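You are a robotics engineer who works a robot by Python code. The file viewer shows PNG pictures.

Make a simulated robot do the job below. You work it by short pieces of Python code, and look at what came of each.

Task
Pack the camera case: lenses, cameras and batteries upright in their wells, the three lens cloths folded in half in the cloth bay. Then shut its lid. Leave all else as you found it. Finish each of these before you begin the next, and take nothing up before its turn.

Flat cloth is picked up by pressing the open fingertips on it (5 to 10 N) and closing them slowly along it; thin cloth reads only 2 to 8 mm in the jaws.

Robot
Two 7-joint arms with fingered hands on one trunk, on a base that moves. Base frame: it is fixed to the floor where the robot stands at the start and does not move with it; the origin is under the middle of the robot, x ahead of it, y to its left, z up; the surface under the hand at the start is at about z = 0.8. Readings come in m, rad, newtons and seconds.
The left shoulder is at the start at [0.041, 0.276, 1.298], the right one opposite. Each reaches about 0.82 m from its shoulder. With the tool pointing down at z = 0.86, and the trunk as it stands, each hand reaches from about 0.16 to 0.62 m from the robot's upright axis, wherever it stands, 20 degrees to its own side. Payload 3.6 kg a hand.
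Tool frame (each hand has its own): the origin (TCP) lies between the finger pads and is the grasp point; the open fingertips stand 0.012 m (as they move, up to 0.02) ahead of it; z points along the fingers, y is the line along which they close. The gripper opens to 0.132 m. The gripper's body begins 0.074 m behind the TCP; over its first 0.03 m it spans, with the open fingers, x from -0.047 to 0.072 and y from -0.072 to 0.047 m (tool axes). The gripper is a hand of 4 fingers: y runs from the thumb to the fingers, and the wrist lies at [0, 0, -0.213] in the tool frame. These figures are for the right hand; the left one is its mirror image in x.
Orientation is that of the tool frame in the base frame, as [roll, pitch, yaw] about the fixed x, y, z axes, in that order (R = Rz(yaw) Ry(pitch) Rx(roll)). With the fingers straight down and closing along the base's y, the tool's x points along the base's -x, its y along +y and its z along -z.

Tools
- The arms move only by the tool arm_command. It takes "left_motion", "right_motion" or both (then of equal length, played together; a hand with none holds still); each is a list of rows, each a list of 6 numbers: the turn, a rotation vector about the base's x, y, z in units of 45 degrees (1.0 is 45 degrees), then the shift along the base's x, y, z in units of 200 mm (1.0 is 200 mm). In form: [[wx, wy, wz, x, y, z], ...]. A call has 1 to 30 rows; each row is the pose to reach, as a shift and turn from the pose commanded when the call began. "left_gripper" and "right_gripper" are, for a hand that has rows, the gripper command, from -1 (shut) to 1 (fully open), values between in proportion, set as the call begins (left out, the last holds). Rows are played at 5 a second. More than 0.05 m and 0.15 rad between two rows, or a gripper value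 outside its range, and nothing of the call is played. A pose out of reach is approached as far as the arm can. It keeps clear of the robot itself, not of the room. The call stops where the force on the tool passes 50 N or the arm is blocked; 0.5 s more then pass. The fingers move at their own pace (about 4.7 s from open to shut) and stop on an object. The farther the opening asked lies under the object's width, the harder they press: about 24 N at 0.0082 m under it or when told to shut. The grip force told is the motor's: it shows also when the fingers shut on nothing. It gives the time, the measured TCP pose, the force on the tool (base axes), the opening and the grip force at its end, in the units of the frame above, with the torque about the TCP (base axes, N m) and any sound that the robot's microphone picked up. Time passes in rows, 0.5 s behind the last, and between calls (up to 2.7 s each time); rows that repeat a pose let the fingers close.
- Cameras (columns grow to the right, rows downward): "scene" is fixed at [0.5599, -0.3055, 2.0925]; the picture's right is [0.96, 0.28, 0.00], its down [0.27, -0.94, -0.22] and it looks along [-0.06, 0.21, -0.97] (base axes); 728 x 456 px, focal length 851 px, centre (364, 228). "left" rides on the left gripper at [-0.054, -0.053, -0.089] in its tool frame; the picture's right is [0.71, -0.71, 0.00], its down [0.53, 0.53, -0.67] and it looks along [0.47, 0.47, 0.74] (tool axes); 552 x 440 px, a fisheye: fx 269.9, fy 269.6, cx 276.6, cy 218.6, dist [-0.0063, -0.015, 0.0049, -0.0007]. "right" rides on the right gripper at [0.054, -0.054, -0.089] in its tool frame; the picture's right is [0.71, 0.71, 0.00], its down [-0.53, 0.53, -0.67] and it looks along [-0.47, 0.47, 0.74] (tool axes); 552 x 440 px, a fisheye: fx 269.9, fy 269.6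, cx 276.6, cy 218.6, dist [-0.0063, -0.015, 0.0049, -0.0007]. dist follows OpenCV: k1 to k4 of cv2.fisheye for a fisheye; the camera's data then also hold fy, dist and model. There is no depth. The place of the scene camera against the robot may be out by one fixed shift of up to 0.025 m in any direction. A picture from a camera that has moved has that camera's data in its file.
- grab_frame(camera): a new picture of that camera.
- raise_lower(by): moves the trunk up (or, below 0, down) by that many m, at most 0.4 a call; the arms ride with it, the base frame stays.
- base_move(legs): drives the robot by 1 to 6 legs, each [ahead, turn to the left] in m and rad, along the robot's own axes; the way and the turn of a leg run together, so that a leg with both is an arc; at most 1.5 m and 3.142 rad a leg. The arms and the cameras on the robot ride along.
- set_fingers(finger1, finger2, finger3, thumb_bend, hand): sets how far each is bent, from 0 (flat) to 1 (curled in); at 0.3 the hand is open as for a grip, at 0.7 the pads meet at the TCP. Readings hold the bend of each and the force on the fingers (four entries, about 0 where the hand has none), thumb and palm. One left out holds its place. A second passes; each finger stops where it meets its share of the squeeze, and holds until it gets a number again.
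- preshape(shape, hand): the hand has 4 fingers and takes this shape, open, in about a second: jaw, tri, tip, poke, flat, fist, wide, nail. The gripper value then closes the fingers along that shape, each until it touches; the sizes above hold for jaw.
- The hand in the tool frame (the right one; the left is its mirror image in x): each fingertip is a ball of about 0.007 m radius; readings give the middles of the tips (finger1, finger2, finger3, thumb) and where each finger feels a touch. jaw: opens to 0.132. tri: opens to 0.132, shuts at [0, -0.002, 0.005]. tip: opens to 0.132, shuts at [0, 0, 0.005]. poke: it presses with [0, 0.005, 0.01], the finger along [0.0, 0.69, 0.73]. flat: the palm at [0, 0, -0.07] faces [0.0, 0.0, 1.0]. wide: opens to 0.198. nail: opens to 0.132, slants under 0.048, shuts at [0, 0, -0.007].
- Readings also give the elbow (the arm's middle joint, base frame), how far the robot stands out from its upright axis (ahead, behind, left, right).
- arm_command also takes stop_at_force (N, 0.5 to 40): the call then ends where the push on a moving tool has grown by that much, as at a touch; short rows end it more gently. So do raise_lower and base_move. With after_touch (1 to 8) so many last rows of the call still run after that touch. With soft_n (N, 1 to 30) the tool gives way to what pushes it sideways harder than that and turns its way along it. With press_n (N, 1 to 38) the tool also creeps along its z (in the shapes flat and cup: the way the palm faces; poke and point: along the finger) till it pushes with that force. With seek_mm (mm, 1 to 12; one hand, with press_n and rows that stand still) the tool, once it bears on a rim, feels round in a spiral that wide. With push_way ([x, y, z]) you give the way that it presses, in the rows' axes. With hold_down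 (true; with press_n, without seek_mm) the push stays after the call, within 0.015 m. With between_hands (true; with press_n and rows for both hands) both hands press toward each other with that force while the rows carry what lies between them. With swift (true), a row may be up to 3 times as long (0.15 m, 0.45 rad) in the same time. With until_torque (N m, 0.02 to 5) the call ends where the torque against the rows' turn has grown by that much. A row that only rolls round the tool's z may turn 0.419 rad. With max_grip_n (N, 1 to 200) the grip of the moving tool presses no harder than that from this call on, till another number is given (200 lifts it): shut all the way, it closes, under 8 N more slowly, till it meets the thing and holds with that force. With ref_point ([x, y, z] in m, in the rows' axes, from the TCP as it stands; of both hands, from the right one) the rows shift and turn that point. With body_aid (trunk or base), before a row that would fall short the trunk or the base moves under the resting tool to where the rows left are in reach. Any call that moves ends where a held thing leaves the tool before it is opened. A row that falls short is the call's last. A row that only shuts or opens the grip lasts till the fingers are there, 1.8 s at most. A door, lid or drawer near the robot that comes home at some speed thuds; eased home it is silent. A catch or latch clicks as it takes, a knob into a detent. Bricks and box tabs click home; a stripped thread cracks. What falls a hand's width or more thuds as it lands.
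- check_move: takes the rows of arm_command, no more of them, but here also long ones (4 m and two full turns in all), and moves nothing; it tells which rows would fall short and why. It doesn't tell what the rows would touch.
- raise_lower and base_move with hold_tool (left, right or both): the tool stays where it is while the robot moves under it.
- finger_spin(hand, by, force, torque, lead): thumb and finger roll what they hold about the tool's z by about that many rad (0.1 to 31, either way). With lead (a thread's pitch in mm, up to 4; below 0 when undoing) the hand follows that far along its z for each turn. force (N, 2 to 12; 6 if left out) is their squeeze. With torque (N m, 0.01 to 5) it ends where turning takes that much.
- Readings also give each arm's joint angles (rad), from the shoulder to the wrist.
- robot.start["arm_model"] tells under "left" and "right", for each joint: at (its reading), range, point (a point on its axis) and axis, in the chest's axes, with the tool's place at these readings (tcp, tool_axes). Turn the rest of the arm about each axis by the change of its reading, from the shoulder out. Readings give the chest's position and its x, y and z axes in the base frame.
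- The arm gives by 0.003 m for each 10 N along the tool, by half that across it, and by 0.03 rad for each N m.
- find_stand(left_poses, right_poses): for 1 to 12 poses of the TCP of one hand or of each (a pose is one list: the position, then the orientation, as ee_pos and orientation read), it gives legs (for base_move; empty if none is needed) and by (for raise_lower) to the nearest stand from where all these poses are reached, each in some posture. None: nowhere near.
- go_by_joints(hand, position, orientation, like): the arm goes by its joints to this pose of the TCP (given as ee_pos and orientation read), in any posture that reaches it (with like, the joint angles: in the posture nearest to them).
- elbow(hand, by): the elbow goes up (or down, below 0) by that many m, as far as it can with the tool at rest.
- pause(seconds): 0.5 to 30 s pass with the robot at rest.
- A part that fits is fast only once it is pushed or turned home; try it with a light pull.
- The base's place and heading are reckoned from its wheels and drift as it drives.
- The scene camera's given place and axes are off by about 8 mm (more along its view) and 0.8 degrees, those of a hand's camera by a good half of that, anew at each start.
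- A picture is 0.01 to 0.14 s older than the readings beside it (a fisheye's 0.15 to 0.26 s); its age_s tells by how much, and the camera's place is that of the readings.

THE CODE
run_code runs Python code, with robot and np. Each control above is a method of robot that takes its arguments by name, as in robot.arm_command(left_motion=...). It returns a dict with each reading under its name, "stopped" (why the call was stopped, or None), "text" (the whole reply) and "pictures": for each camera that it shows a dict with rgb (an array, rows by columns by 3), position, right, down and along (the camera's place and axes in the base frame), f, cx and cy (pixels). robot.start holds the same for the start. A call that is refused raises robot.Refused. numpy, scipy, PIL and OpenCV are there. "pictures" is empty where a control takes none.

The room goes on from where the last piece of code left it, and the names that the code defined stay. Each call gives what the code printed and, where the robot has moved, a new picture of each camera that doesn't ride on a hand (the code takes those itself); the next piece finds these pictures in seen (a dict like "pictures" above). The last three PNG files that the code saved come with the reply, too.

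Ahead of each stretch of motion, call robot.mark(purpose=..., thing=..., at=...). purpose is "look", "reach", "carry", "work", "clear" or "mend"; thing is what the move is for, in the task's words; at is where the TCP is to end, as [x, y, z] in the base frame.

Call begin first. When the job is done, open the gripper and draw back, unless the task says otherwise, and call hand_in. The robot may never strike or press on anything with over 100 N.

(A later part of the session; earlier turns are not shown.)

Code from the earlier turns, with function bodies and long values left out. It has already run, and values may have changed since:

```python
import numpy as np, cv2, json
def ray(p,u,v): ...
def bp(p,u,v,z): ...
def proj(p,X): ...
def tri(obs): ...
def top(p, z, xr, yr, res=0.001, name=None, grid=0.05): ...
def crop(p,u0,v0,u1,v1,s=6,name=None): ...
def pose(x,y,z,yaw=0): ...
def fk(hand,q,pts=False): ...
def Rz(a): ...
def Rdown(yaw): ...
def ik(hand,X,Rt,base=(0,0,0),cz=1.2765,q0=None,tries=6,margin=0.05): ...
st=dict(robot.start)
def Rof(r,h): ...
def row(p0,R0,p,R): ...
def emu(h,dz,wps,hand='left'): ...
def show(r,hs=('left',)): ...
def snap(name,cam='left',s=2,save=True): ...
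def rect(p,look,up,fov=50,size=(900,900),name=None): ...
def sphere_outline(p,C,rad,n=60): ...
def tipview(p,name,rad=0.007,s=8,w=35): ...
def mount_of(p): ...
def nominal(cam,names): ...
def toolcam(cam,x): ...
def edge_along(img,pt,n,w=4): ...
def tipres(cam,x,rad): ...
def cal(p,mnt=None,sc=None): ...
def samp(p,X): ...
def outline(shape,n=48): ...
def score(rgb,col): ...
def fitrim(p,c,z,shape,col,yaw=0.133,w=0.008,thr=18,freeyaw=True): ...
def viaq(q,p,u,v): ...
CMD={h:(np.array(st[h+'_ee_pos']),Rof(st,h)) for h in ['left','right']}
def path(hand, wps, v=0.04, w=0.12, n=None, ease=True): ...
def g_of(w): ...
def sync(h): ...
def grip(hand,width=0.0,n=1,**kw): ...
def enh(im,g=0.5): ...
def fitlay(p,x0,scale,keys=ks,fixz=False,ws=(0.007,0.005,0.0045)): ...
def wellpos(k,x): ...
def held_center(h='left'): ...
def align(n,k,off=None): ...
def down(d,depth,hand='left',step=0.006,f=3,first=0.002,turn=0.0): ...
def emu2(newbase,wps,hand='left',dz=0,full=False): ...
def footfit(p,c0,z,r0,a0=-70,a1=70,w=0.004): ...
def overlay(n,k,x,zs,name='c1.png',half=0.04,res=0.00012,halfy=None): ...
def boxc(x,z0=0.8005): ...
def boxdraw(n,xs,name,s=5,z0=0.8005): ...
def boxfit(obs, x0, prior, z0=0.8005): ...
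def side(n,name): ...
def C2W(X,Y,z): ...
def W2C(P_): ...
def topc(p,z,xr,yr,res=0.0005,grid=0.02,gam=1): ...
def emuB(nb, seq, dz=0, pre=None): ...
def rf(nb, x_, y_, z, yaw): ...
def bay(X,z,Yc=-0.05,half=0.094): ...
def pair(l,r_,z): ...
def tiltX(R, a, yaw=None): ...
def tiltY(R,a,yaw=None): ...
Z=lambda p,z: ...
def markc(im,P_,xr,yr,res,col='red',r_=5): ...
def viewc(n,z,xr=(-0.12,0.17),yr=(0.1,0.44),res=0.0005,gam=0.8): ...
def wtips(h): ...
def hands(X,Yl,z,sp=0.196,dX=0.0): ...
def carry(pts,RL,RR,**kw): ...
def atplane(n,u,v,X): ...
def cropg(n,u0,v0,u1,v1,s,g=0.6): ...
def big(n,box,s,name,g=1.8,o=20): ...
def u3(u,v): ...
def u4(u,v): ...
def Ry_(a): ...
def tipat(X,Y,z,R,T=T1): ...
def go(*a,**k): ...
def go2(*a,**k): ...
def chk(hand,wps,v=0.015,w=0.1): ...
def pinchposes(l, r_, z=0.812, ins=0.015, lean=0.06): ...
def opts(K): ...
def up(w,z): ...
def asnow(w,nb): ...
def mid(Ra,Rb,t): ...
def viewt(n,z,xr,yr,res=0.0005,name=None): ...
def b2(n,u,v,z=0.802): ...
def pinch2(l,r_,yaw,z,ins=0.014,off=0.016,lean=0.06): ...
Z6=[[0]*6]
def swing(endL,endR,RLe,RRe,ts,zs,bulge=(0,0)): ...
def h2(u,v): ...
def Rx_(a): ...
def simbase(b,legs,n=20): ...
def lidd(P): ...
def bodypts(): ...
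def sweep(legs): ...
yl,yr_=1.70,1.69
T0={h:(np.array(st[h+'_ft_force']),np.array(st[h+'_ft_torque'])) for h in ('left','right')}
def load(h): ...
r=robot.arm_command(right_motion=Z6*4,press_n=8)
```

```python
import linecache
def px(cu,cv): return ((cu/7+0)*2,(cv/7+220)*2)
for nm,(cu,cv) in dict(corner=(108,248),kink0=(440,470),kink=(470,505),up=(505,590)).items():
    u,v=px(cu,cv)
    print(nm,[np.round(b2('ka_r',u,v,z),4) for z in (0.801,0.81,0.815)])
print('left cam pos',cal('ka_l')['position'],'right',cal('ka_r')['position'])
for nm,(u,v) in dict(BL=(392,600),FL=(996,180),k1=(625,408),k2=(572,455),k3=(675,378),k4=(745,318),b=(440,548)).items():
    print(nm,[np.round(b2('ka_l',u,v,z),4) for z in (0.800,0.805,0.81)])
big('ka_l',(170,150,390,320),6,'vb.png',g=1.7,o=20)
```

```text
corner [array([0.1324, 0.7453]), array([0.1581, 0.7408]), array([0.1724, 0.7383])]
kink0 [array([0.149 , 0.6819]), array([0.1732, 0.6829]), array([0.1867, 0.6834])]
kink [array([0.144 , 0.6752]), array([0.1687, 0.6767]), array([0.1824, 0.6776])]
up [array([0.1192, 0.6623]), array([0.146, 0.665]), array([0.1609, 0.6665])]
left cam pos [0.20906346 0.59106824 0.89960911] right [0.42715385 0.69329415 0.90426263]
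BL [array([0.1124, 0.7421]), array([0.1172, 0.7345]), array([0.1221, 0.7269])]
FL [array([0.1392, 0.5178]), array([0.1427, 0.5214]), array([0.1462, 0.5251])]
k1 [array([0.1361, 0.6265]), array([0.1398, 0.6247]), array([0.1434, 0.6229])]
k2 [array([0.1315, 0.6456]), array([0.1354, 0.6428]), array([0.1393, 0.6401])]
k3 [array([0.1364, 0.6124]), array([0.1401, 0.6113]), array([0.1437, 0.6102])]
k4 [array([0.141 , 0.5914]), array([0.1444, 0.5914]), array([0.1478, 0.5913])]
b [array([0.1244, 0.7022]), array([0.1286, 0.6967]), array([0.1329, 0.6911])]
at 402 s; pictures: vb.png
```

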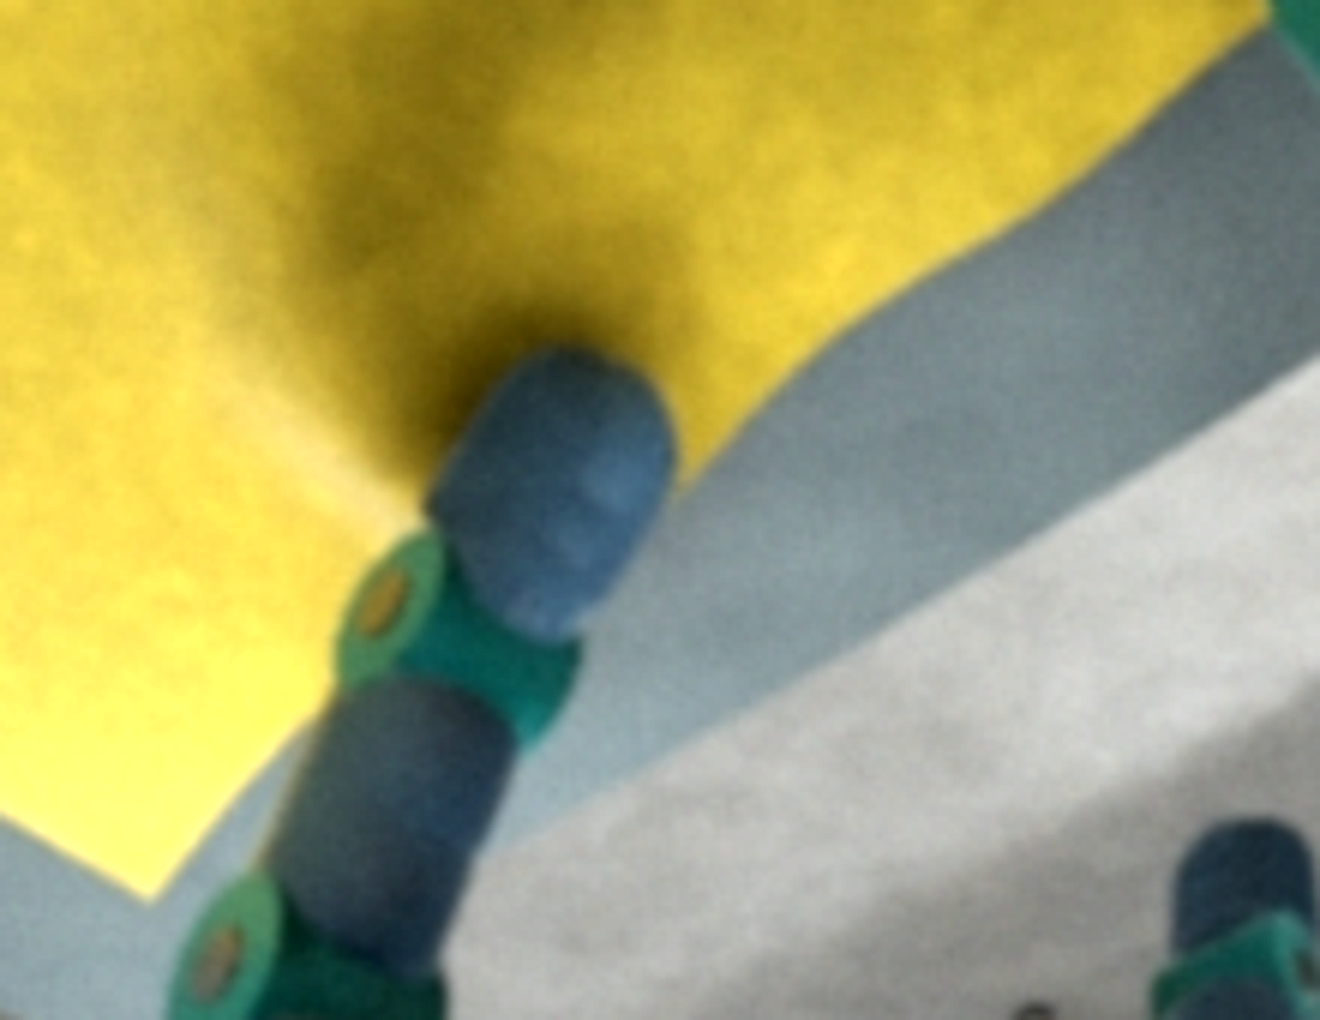

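```python
robot.mark(purpose='mend',thing='yellow lens cloth (pinch anew around the ridge)',at=[0.147,0.651,0.812])
sync('left'); sync('right')
RLy=tiltY(Rdown(yl-np.pi/2),0.008,yl); RRy=tiltY(Rdown(yr_+np.pi/2),-0.012,yr_)
robot.set_fingers(hand='left',thumb_bend=0.46)
pR=CMD['right'][0]
r=go2([(np.array([0.148,0.640,0.834]),RLy),(np.array([0.146,0.661,0.834]),RLy),(np.array([0.1465,0.657,0.822]),RLy)],[(pR+[0,0,0.012],RRy),(pR+[0,0,0.022],RRy)],v=0.009,hold=3,check=False)
snap('kb_l','left'); snap('kb_r','right',save=False)
viewt('kb_l',0.801,(0.10,0.30),(0.49,0.79),0.00025,'va_l.png')
big('kb_r',(0,220,160,360),7,'va_b.png',g=1.6,o=10)
print(wtips('left').round(4))
```

```text
stopped: None t 406.0 base [-0.0095, 0.2582, 1.215] chest [-0.0096, 0.2615, 1.225]
left p [0.1458, 0.6568, 0.8218] o [-3.129, 0.0, -3.014] F [-0.3, -0.2, 0.0] T [0.01, -0.04, 0.01] w 0.0904 gf 0.0 ff [0.1, 0.0, 0.0, 0.0, 0.0, 0.1]
   q [1.307, 0.204, -1.574, 1.236, -1.752, 1.21, -1.335] elbow [-0.124, 0.6601, 1.143]
right p [0.3805, 0.6351, 0.8313] o [-3.126, 0.0, 0.118] F [-0.9, -0.4, 0.2] T [0.02, -0.14, 0.0] w 0.0752 gf 0.2 ff [0.0, 0.1, 0.1, 0.1, 0.0, 0.1]
   q [0.997, 0.764, -1.225, 1.457, -1.908, 1.316, 0.41] elbow [0.4971, 0.3771, 1.1238]
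left tips [[-0.0939, 0.0003, -0.0074], [0.0006, 0.0066, 0.0046], [0.0853, 0.0004, -0.0013], [0.0005, -0.0469, 0.005]] [0.08, 0.7, 0.18, 0.46]
right tips [[0.085, 0.0011, -0.0013], [-0.0001, 0.0073, 0.006], [-0.0941, 0.0, -0.0077], [0.0003, -0.03, 0.0054]] [0.18, 0.7, 0.08, 0.56]
[[0.2389 0.6691 0.8292]
 [0.1444 0.6632 0.8171]
 [0.0611 0.6464 0.8231]
 [0.1513 0.6102 0.8174]]
at 406 s; pictures: scene, kb_l.png, va_l.png, va_b.png
```

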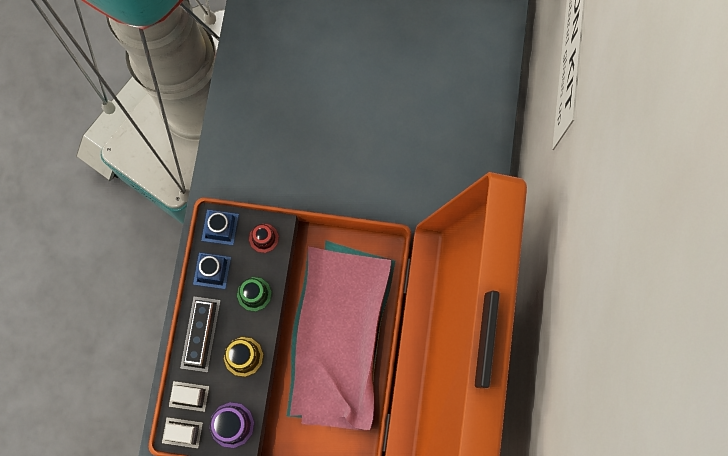

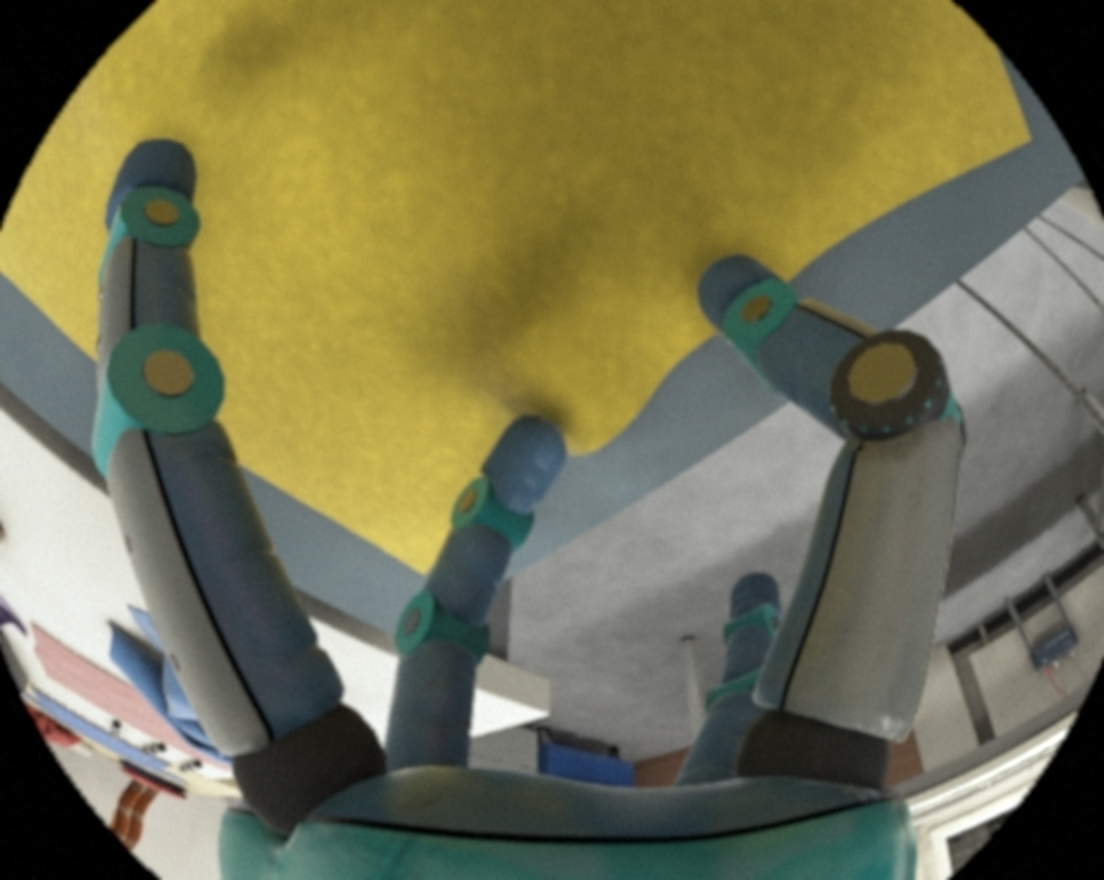

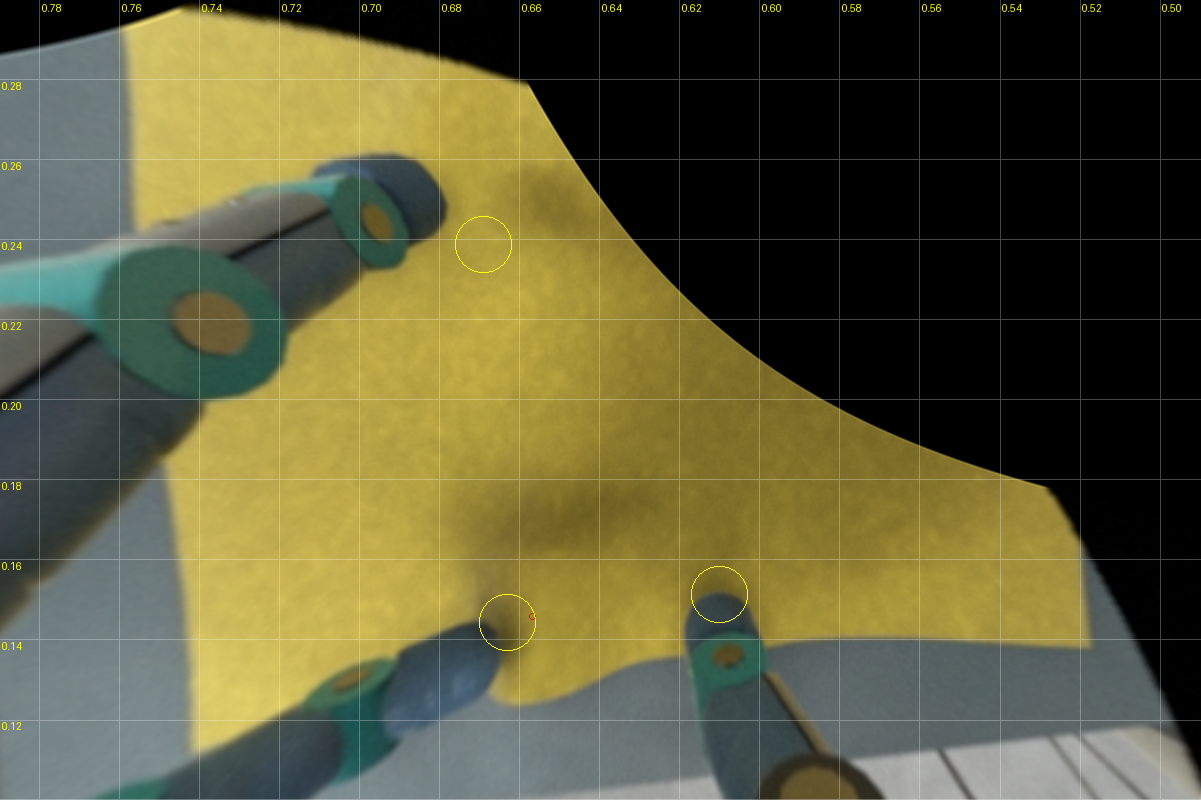

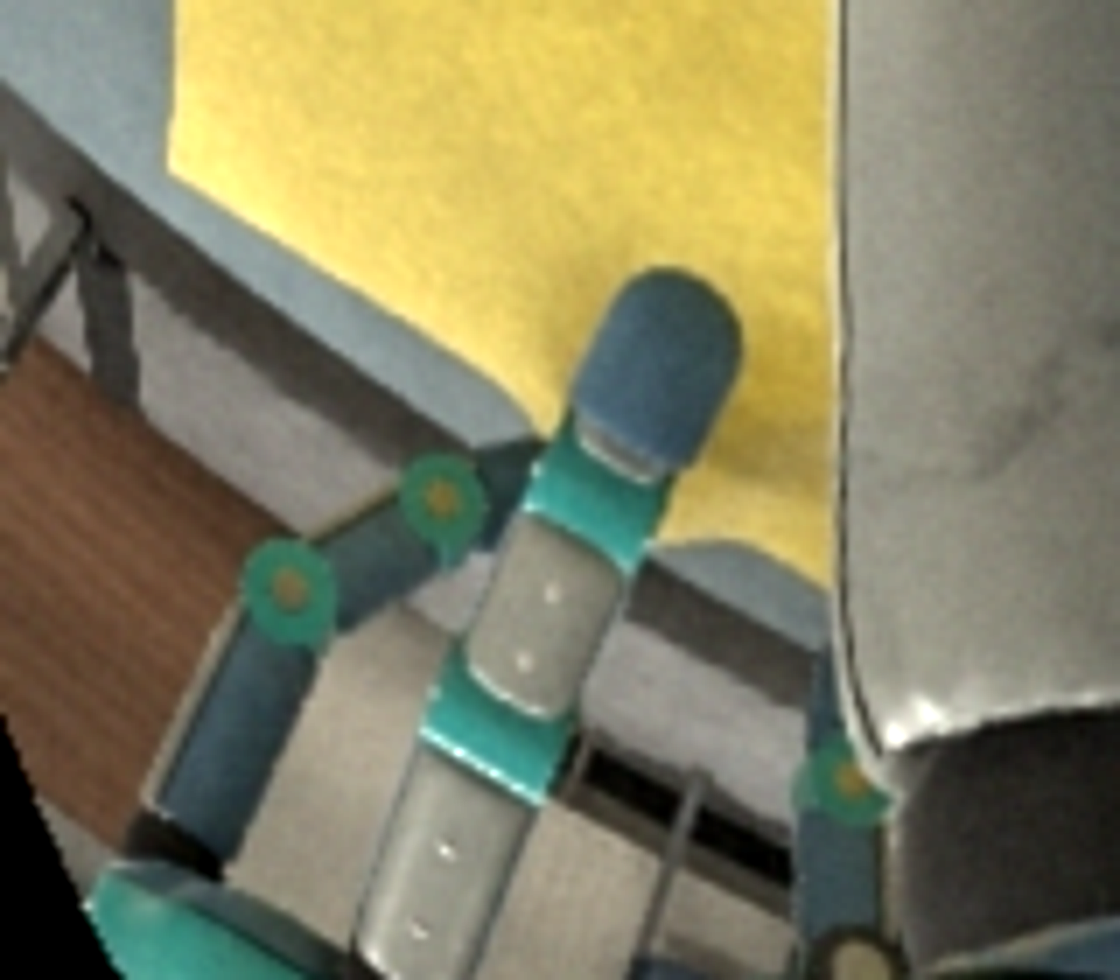

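```python
robot.mark(purpose='work',thing='yellow lens cloth (pinch its middle line)',at=[0.1465,0.652,0.811])
T0={h:(np.array(st[h+'_ft_force']),np.array(st[h+'_ft_torque'])) for h in ('left','right')}
r=go('left',[(np.array([0.1475,0.6525,0.8135]),RLy)],v=0.005,check=False)
r=robot.arm_command(left_motion=Z6*5,press_n=7); show(r,('left',)); print(load('left')); print(wtips('left').round(4))
snap('kc_l','left'); snap('kc_r','right',save=False)
viewt('kc_l',0.801,(0.10,0.30),(0.49,0.79),0.00025,'va_l.png')
big('kc_r',(0,220,160,360),7,'va_b.png',g=1.6,o=10)
```

```text
stopped: None t 407.2 base [-0.0095, 0.2582, 1.215] chest [-0.0095, 0.2615, 1.225]
left p [0.1476, 0.6531, 0.8131] o [-3.129, 0.0, -3.014] F [-0.3, -0.3, 0.1] T [0.05, -0.06, 0.0] w 0.0904 gf 0.0 ff [0.0, 0.0, 0.0, 0.1, 0.0, 0.0]
   q [1.293, 0.187, -1.585, 1.218, -1.763, 1.197, -1.333] elbow [-0.121, 0.6571, 1.138]
stopped: None t 408.4 base [-0.0095, 0.2582, 1.215] chest [-0.01, 0.2611, 1.225]
left p [0.147, 0.6538, 0.8103] o [-3.131, -0.002, -3.014] F [-2.7, 1.1, 6.7] T [-0.02, -0.04, 0.01] w 0.0907 gf 0.0 ff [0.1, 0.0, 0.0, 0.0, 0.0, 0.0]
   q [1.29, 0.182, -1.587, 1.206, -1.765, 1.194, -1.339] elbow [-0.1199, 0.656, 1.1361]
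(array([-0.003, -0.007,  0.012]), array([-2.4,  1.3,  6.7]))
[[0.2401 0.6661 0.8175]
 [0.1458 0.6597 0.8059]
 [0.0623 0.6434 0.8118]
 [0.1525 0.6072 0.8058]]
at 408 s; pictures: scene, kc_l.png, va_l.png, va_b.png
```

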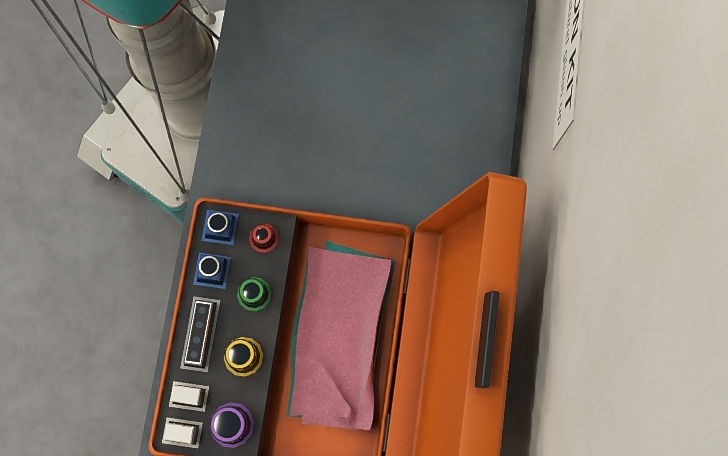

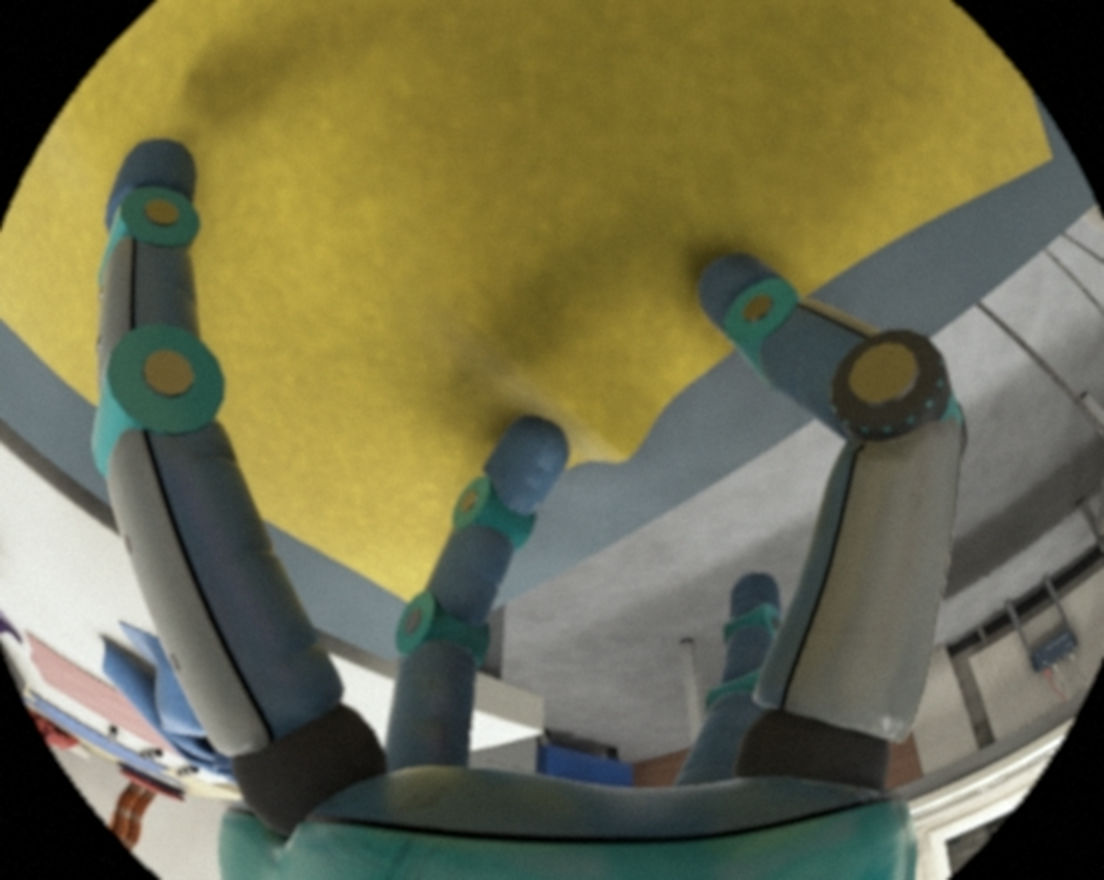

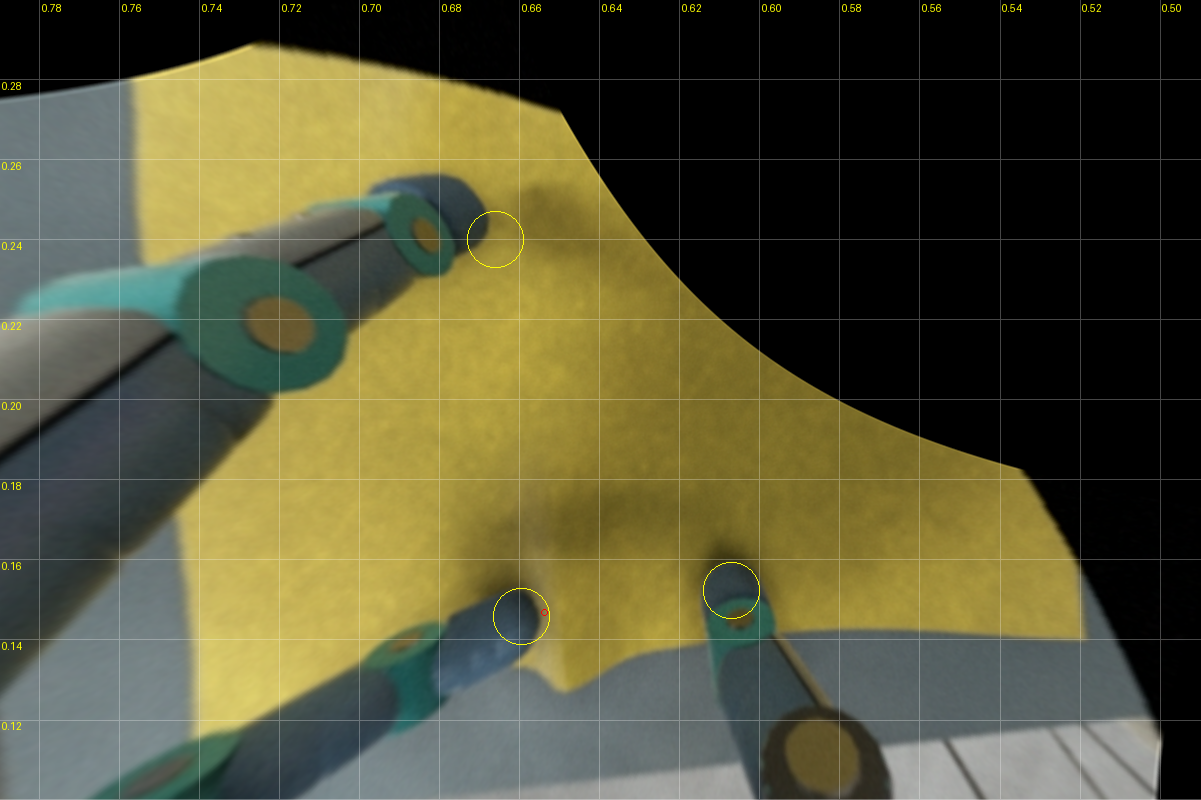

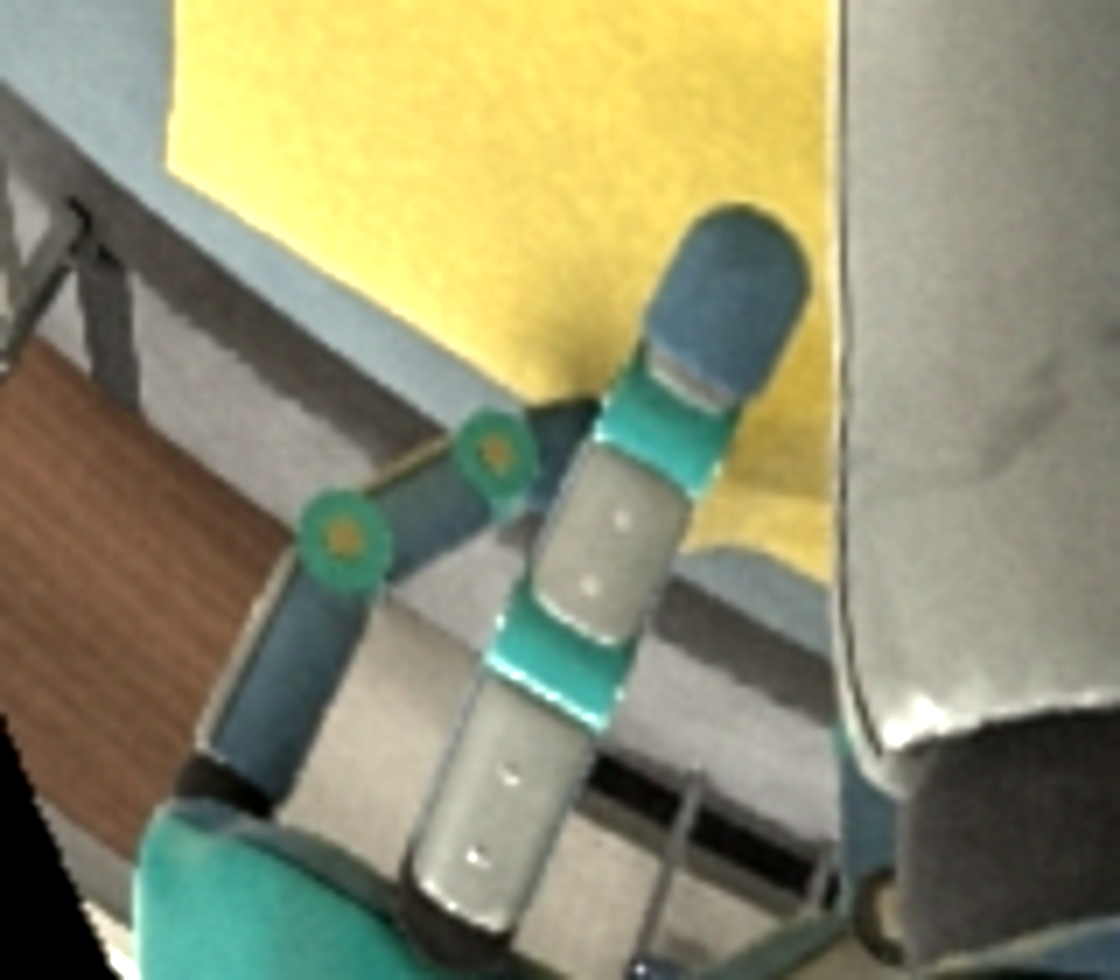

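```python
ax=np.array([-np.sin(yl),np.cos(yl),0]); rv=-0.007*ax/(np.pi/4)
r=robot.arm_command(left_motion=[list(rv)+[0,0,0]]*2,press_n=8); show(r,('left',)); print(load('left'))
r=robot.set_fingers(hand='left',thumb_bend=0.60); show(r,('left',))
r=robot.arm_command(left_motion=Z6*2,press_n=8); show(r,('left',)); print(load('left')); print(wtips('left').round(4))
snap('kd_l','left'); snap('kd_r','right',save=False)
viewt('kd_l',0.801,(0.10,0.30),(0.49,0.79),0.00025,'va_l.png')
```

```text
stopped: None t 409.0 base [-0.0095, 0.2582, 1.215] chest [-0.0098, 0.2611, 1.225]
left p [0.1469, 0.6534, 0.8104] o [-3.136, -0.002, -3.013] F [-1.6, 1.2, 8.1] T [-0.11, -0.09, 0.0] w 0.0907 gf 0.2 ff [0.1, 0.0, 0.1, 0.0, 0.0, 0.1]
   q [1.292, 0.182, -1.59, 1.211, -1.77, 1.194, -1.33] elbow [-0.1199, 0.6561, 1.137]
(array([-0.006, -0.018,  0.012]), array([-1.3,  1.4,  8.1]))
stopped: None t 409.9 base [-0.0095, 0.2582, 1.215] chest [-0.0097, 0.2598, 1.2253]
left p [0.1494, 0.6479, 0.8118] o [-3.121, 0.002, -3.018] F [-0.4, -7.2, 10.7] T [-0.42, -0.14, -0.03] w 0.0855 gf 0.0 ff [0.0, 0.0, 0.0, 0.0, 0.0, 0.1]
   q [1.29, 0.178, -1.583, 1.211, -1.758, 1.194, -1.339] elbow [-0.119, 0.6549, 1.1361]
stopped: None t 410.6 base [-0.0095, 0.2582, 1.215] chest [-0.0098, 0.2604, 1.2253]
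left p [0.1492, 0.6497, 0.8117] o [-3.123, -0.001, -3.016] F [0.1, -5.4, 7.7] T [-0.26, -0.1, 0.0] w 0.0845 gf 0.0 ff [0.1, 0.0, 0.0, 0.0, 0.0, 0.1]
   q [1.29, 0.18, -1.583, 1.211, -1.759, 1.194, -1.337] elbow [-0.1201, 0.656, 1.1359]
(array([-0.004, -0.027,  0.013]), array([ 0.4, -5.2,  7.7]))
[[0.2423 0.6619 0.819 ]
 [0.1485 0.6566 0.807 ]
 [0.0645 0.6394 0.8131]
 [0.1529 0.62   0.8059]]
at 411 s; pictures: scene, kd_l.png, va_l.png
```

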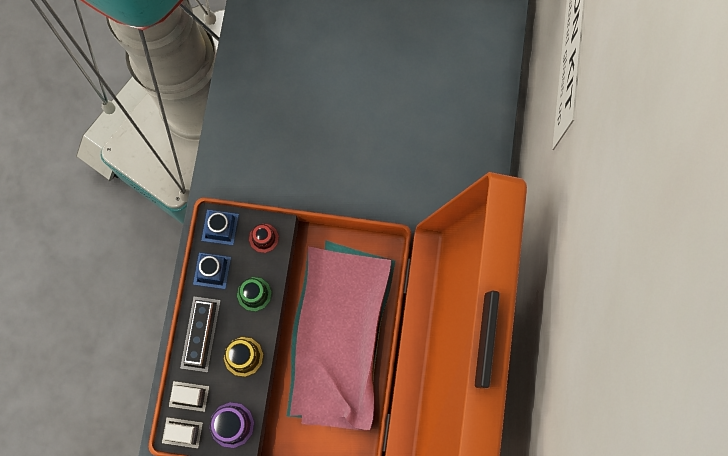

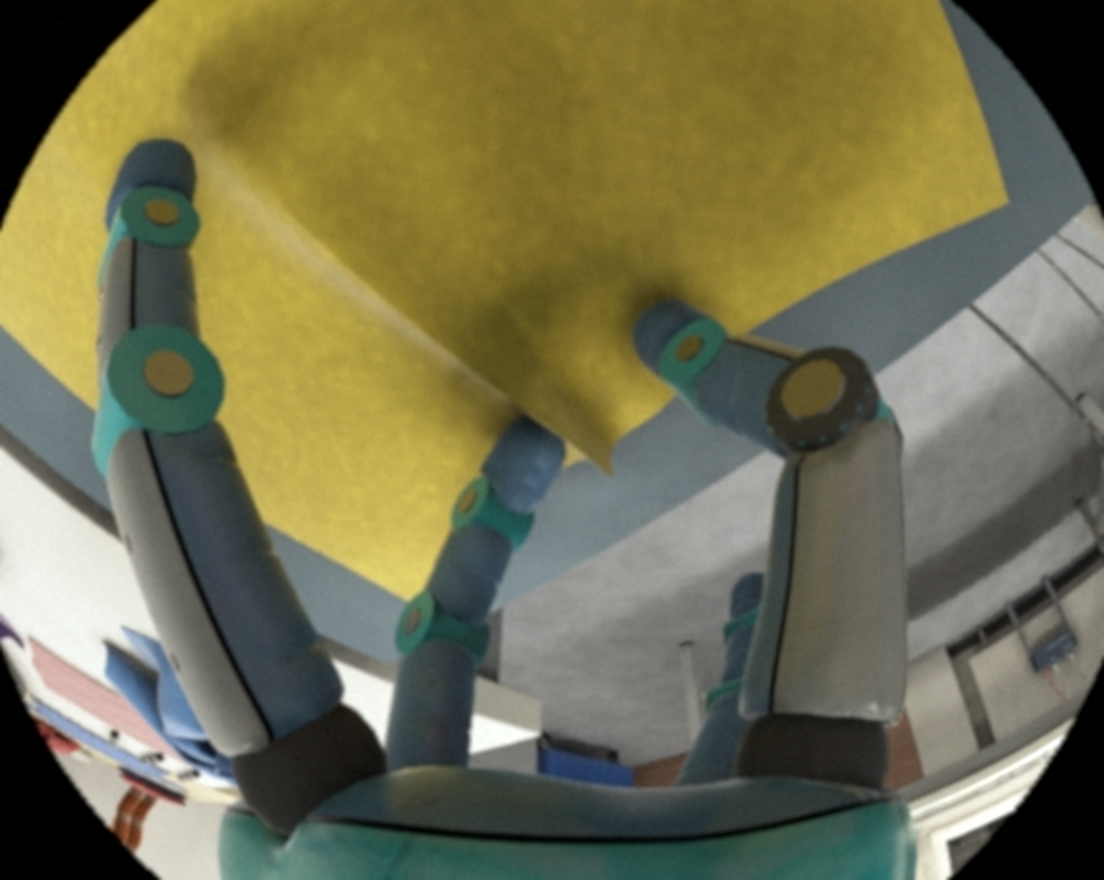

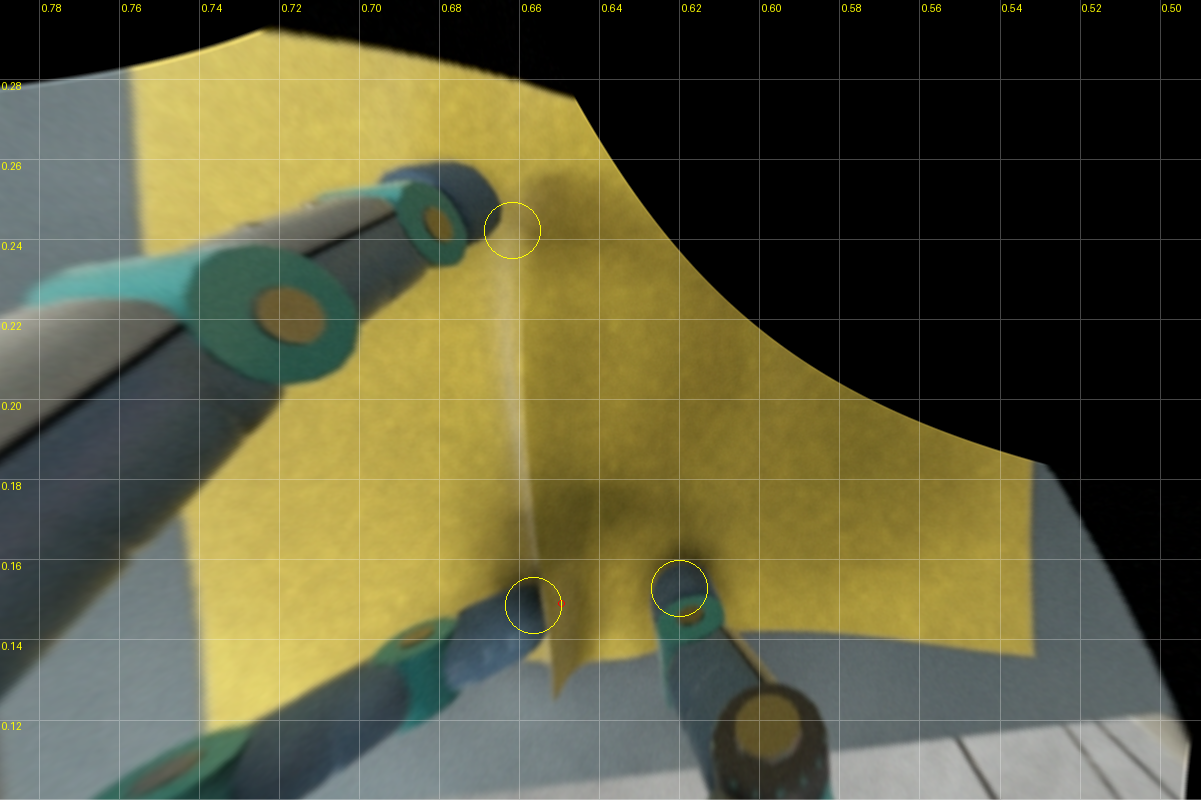

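```python
rv=0.008*ax/(np.pi/4)
r=robot.arm_command(left_motion=[list(rv)+[0,0,0]]*2,press_n=7); show(r,('left',)); print(load('left'))
r=robot.set_fingers(hand='left',thumb_bend=0.73); show(r,('left',))
r=robot.arm_command(left_motion=Z6*5,press_n=7); show(r,('left',)); print(load('left')); print(wtips('left').round(4), r['left_bend'])
snap('ke_l','left'); snap('ke_r','right')
viewt('ke_r',0.802,(0.20,0.42),(0.50,0.80),0.00025,'va_r.png')
```

```text
stopped: None t 411.4 base [-0.0095, 0.2582, 1.215] chest [-0.0097, 0.2604, 1.2253]
left p [0.1488, 0.65, 0.8115] o [-3.122, 0.004, -3.016] F [1.3, -4.2, 6.2] T [-0.22, -0.11, 0.04] w 0.0842 gf 0.1 ff [0.0, 0.1, 0.1, 0.0, 0.1, 0.0]
   q [1.29, 0.183, -1.583, 1.215, -1.759, 1.19, -1.337] elbow [-0.1209, 0.6559, 1.1359]
(array([-0.004, -0.03 ,  0.013]), array([ 1.6, -4. ,  6.2]))
stopped: None t 412.4 base [-0.0095, 0.2582, 1.215] chest [-0.0097, 0.2609, 1.2252]
left p [0.1468, 0.6527, 0.8109] o [-3.129, 0.0, -3.014] F [-1.2, -1.4, 6.0] T [0.04, -0.02, 0.02] w 0.0799 gf 0.0 ff [0.1, 0.1, 0.1, 0.1, 0.1, 0.0]
   q [1.29, 0.185, -1.587, 1.215, -1.765, 1.192, -1.333] elbow [-0.1209, 0.6559, 1.1359]
stopped: None t 413.6 base [-0.0095, 0.2582, 1.215] chest [-0.0098, 0.2606, 1.2252]
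left p [0.1471, 0.6529, 0.8108] o [-3.133, 0.0, -3.014] F [-2.6, -1.9, 6.7] T [0.05, -0.03, 0.02] w 0.0799 gf 0.0 ff [0.1, 0.0, 0.0, 0.0, 0.0, 0.1]
   q [1.292, 0.182, -1.588, 1.211, -1.766, 1.194, -1.333] elbow [-0.12, 0.6561, 1.137]
(array([-0.004,  0.009,  0.012]), array([-2.3, -1.7,  6.7]))
[[0.2402 0.6652 0.8182]
 [0.1463 0.6604 0.8057]
 [0.0624 0.6425 0.8121]
 [0.1482 0.6458 0.8057]] [0.08, 0.7, 0.18, 0.69]
at 414 s; pictures: scene, ke_l.png, ke_r.png, va_r.png
```

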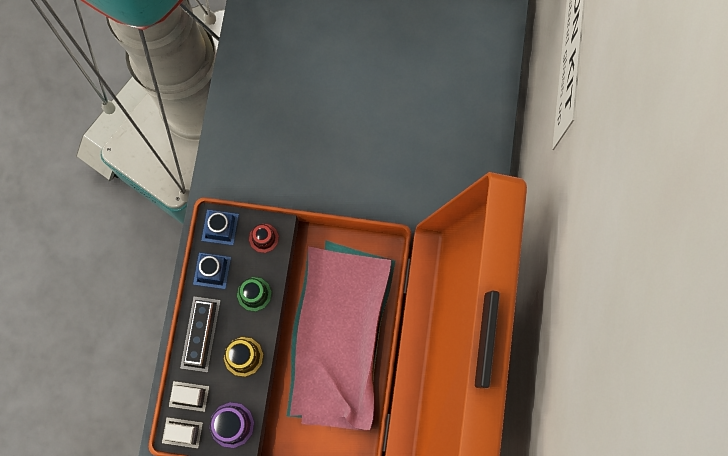

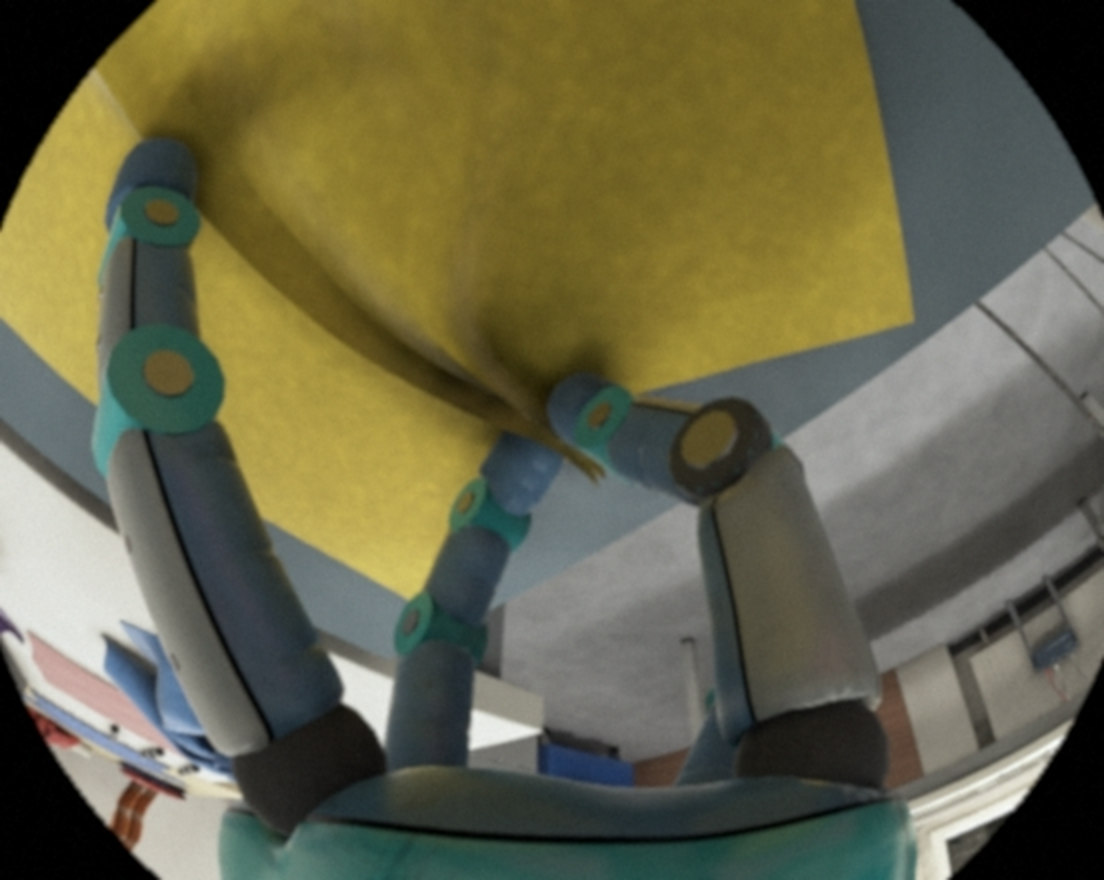

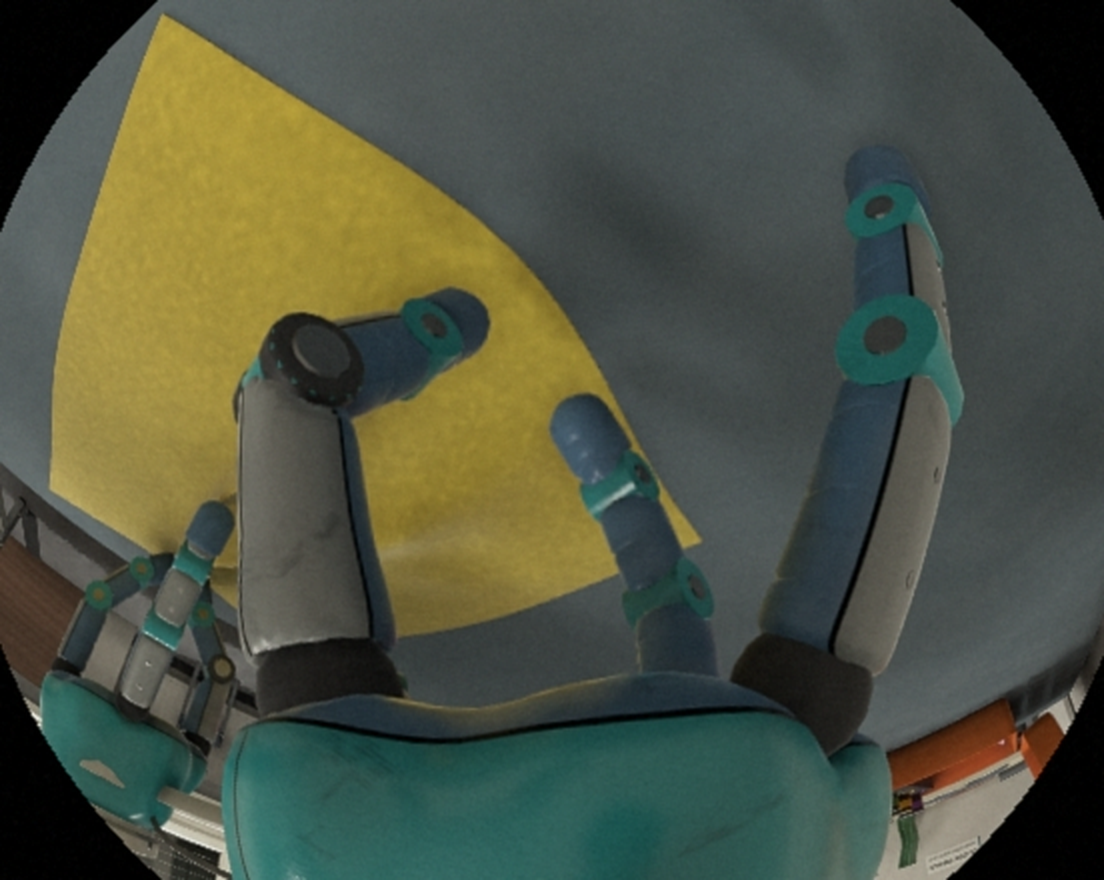

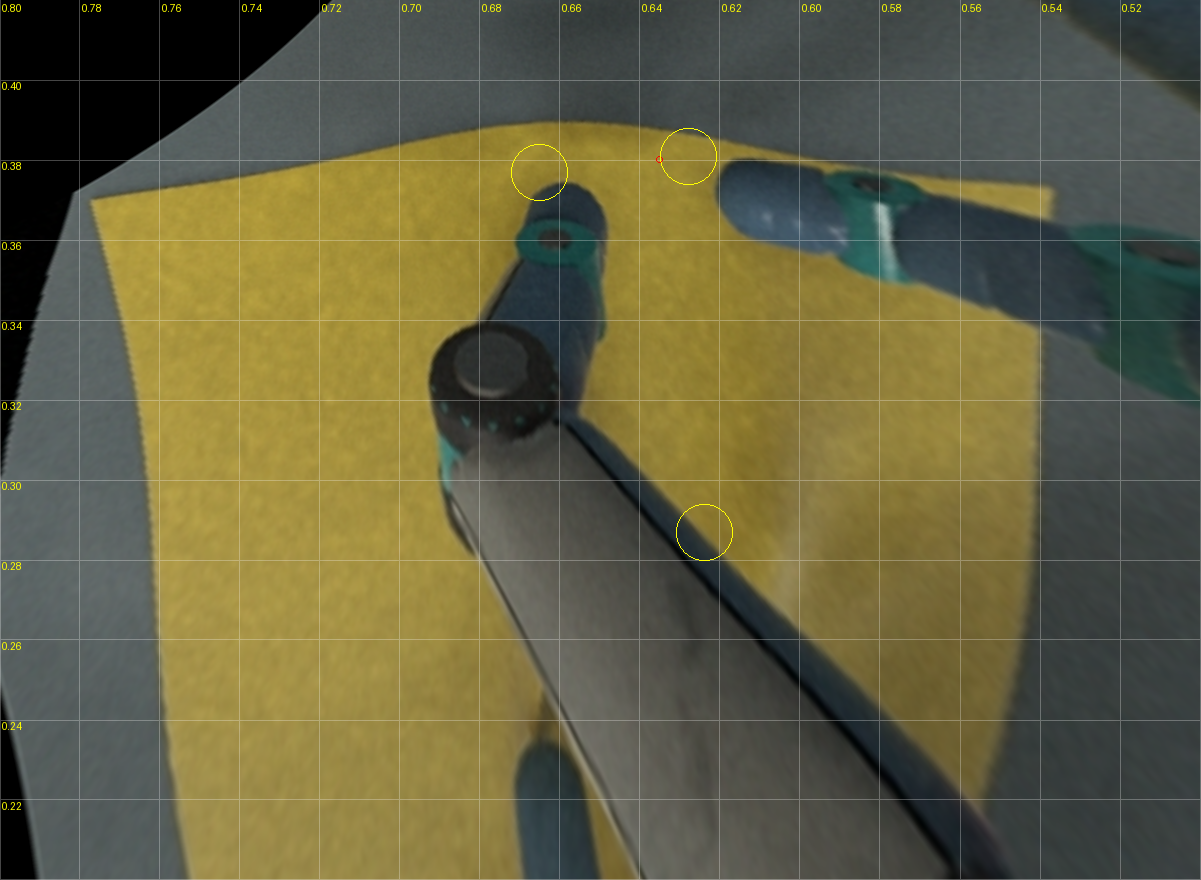

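```python
robot.mark(purpose='work',thing='yellow lens cloth (pinch its middle line)',at=[0.370,0.629,0.811])
robot.set_fingers(hand='right',thumb_bend=0.36)
robot.set_fingers(hand='left',finger2=0.73)
yr_=1.58
RRy=tiltY(Rdown(yr_+np.pi/2),-0.014,yr_)
r=go('right',[(np.array([0.371,0.630,0.826]),RRy),(np.array([0.370,0.629,0.815]),RRy)],v=0.007,w=0.05,check=False,hold=2)
T0['right']=(np.array(st['right_ft_force']),np.array(st['right_ft_torque']))
r=robot.arm_command(right_motion=Z6*5,press_n=8); show(r,('left','right')); print(load('right')); print(wtips('right').round(4), r['right_bend'], r['left_bend'])
snap('kf_l','left',save=False); snap('kf_r','right')
viewt('kf_r',0.802,(0.20,0.42),(0.50,0.80),0.00025,'va_r.png')
big('kf_l',(200,150,360,280),8,'vb.png',g=1.7,o=20)
```

```text
stopped: None t 417.1 base [-0.0095, 0.2582, 1.215] chest [-0.0098, 0.2606, 1.2252]
right p [0.3697, 0.6288, 0.8126] o [-3.128, -0.002, 0.012] F [-0.4, -0.6, 1.8] T [-0.03, -0.15, 0.01] w 0.0914 gf 0.1 ff [0.0, 0.1, 0.0, 0.0, 0.0, 0.0]
   q [0.963, 0.737, -1.234, 1.457, -1.95, 1.3, 0.545] elbow [0.4911, 0.3759, 1.1109]
stopped: None t 418.3 base [-0.0095, 0.2582, 1.215] chest [-0.01, 0.2601, 1.2252]
left p [0.1471, 0.6529, 0.8105] o [-3.135, 0.0, -3.014] F [-1.1, -0.8, 5.3] T [0.04, -0.04, 0.01] w 0.0799 gf 0.0 ff [0.0, 0.0, 0.1, 0.1, 0.0, 0.0]
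   q [1.29, 0.182, -1.588, 1.208, -1.768, 1.19, -1.335] elbow [-0.1201, 0.6559, 1.1359]
right p [0.3698, 0.6287, 0.8121] o [-3.128, -0.002, 0.011] F [-0.7, -2.9, 6.9] T [-0.08, -0.14, 0.01] w 0.0914 gf 0.1 ff [0.1, 0.0, 0.0, 0.0, 0.0, 0.1]
   q [0.963, 0.735, -1.234, 1.45, -1.95, 1.299, 0.541] elbow [0.4909, 0.3769, 1.1109]
(array([-0.001,  0.005,  0.012]), array([-0.3, -2.3,  5.1]))
[[0.4548 0.6285 0.8136]
 [0.3701 0.6219 0.8064]
 [0.2757 0.6276 0.8196]
 [0.3694 0.6932 0.808 ]] [0.18, 0.7, 0.08, 0.38] [0.08, 0.7, 0.18, 0.69]
at 418 s; pictures: scene, kf_r.png, va_r.png, vb.png
```

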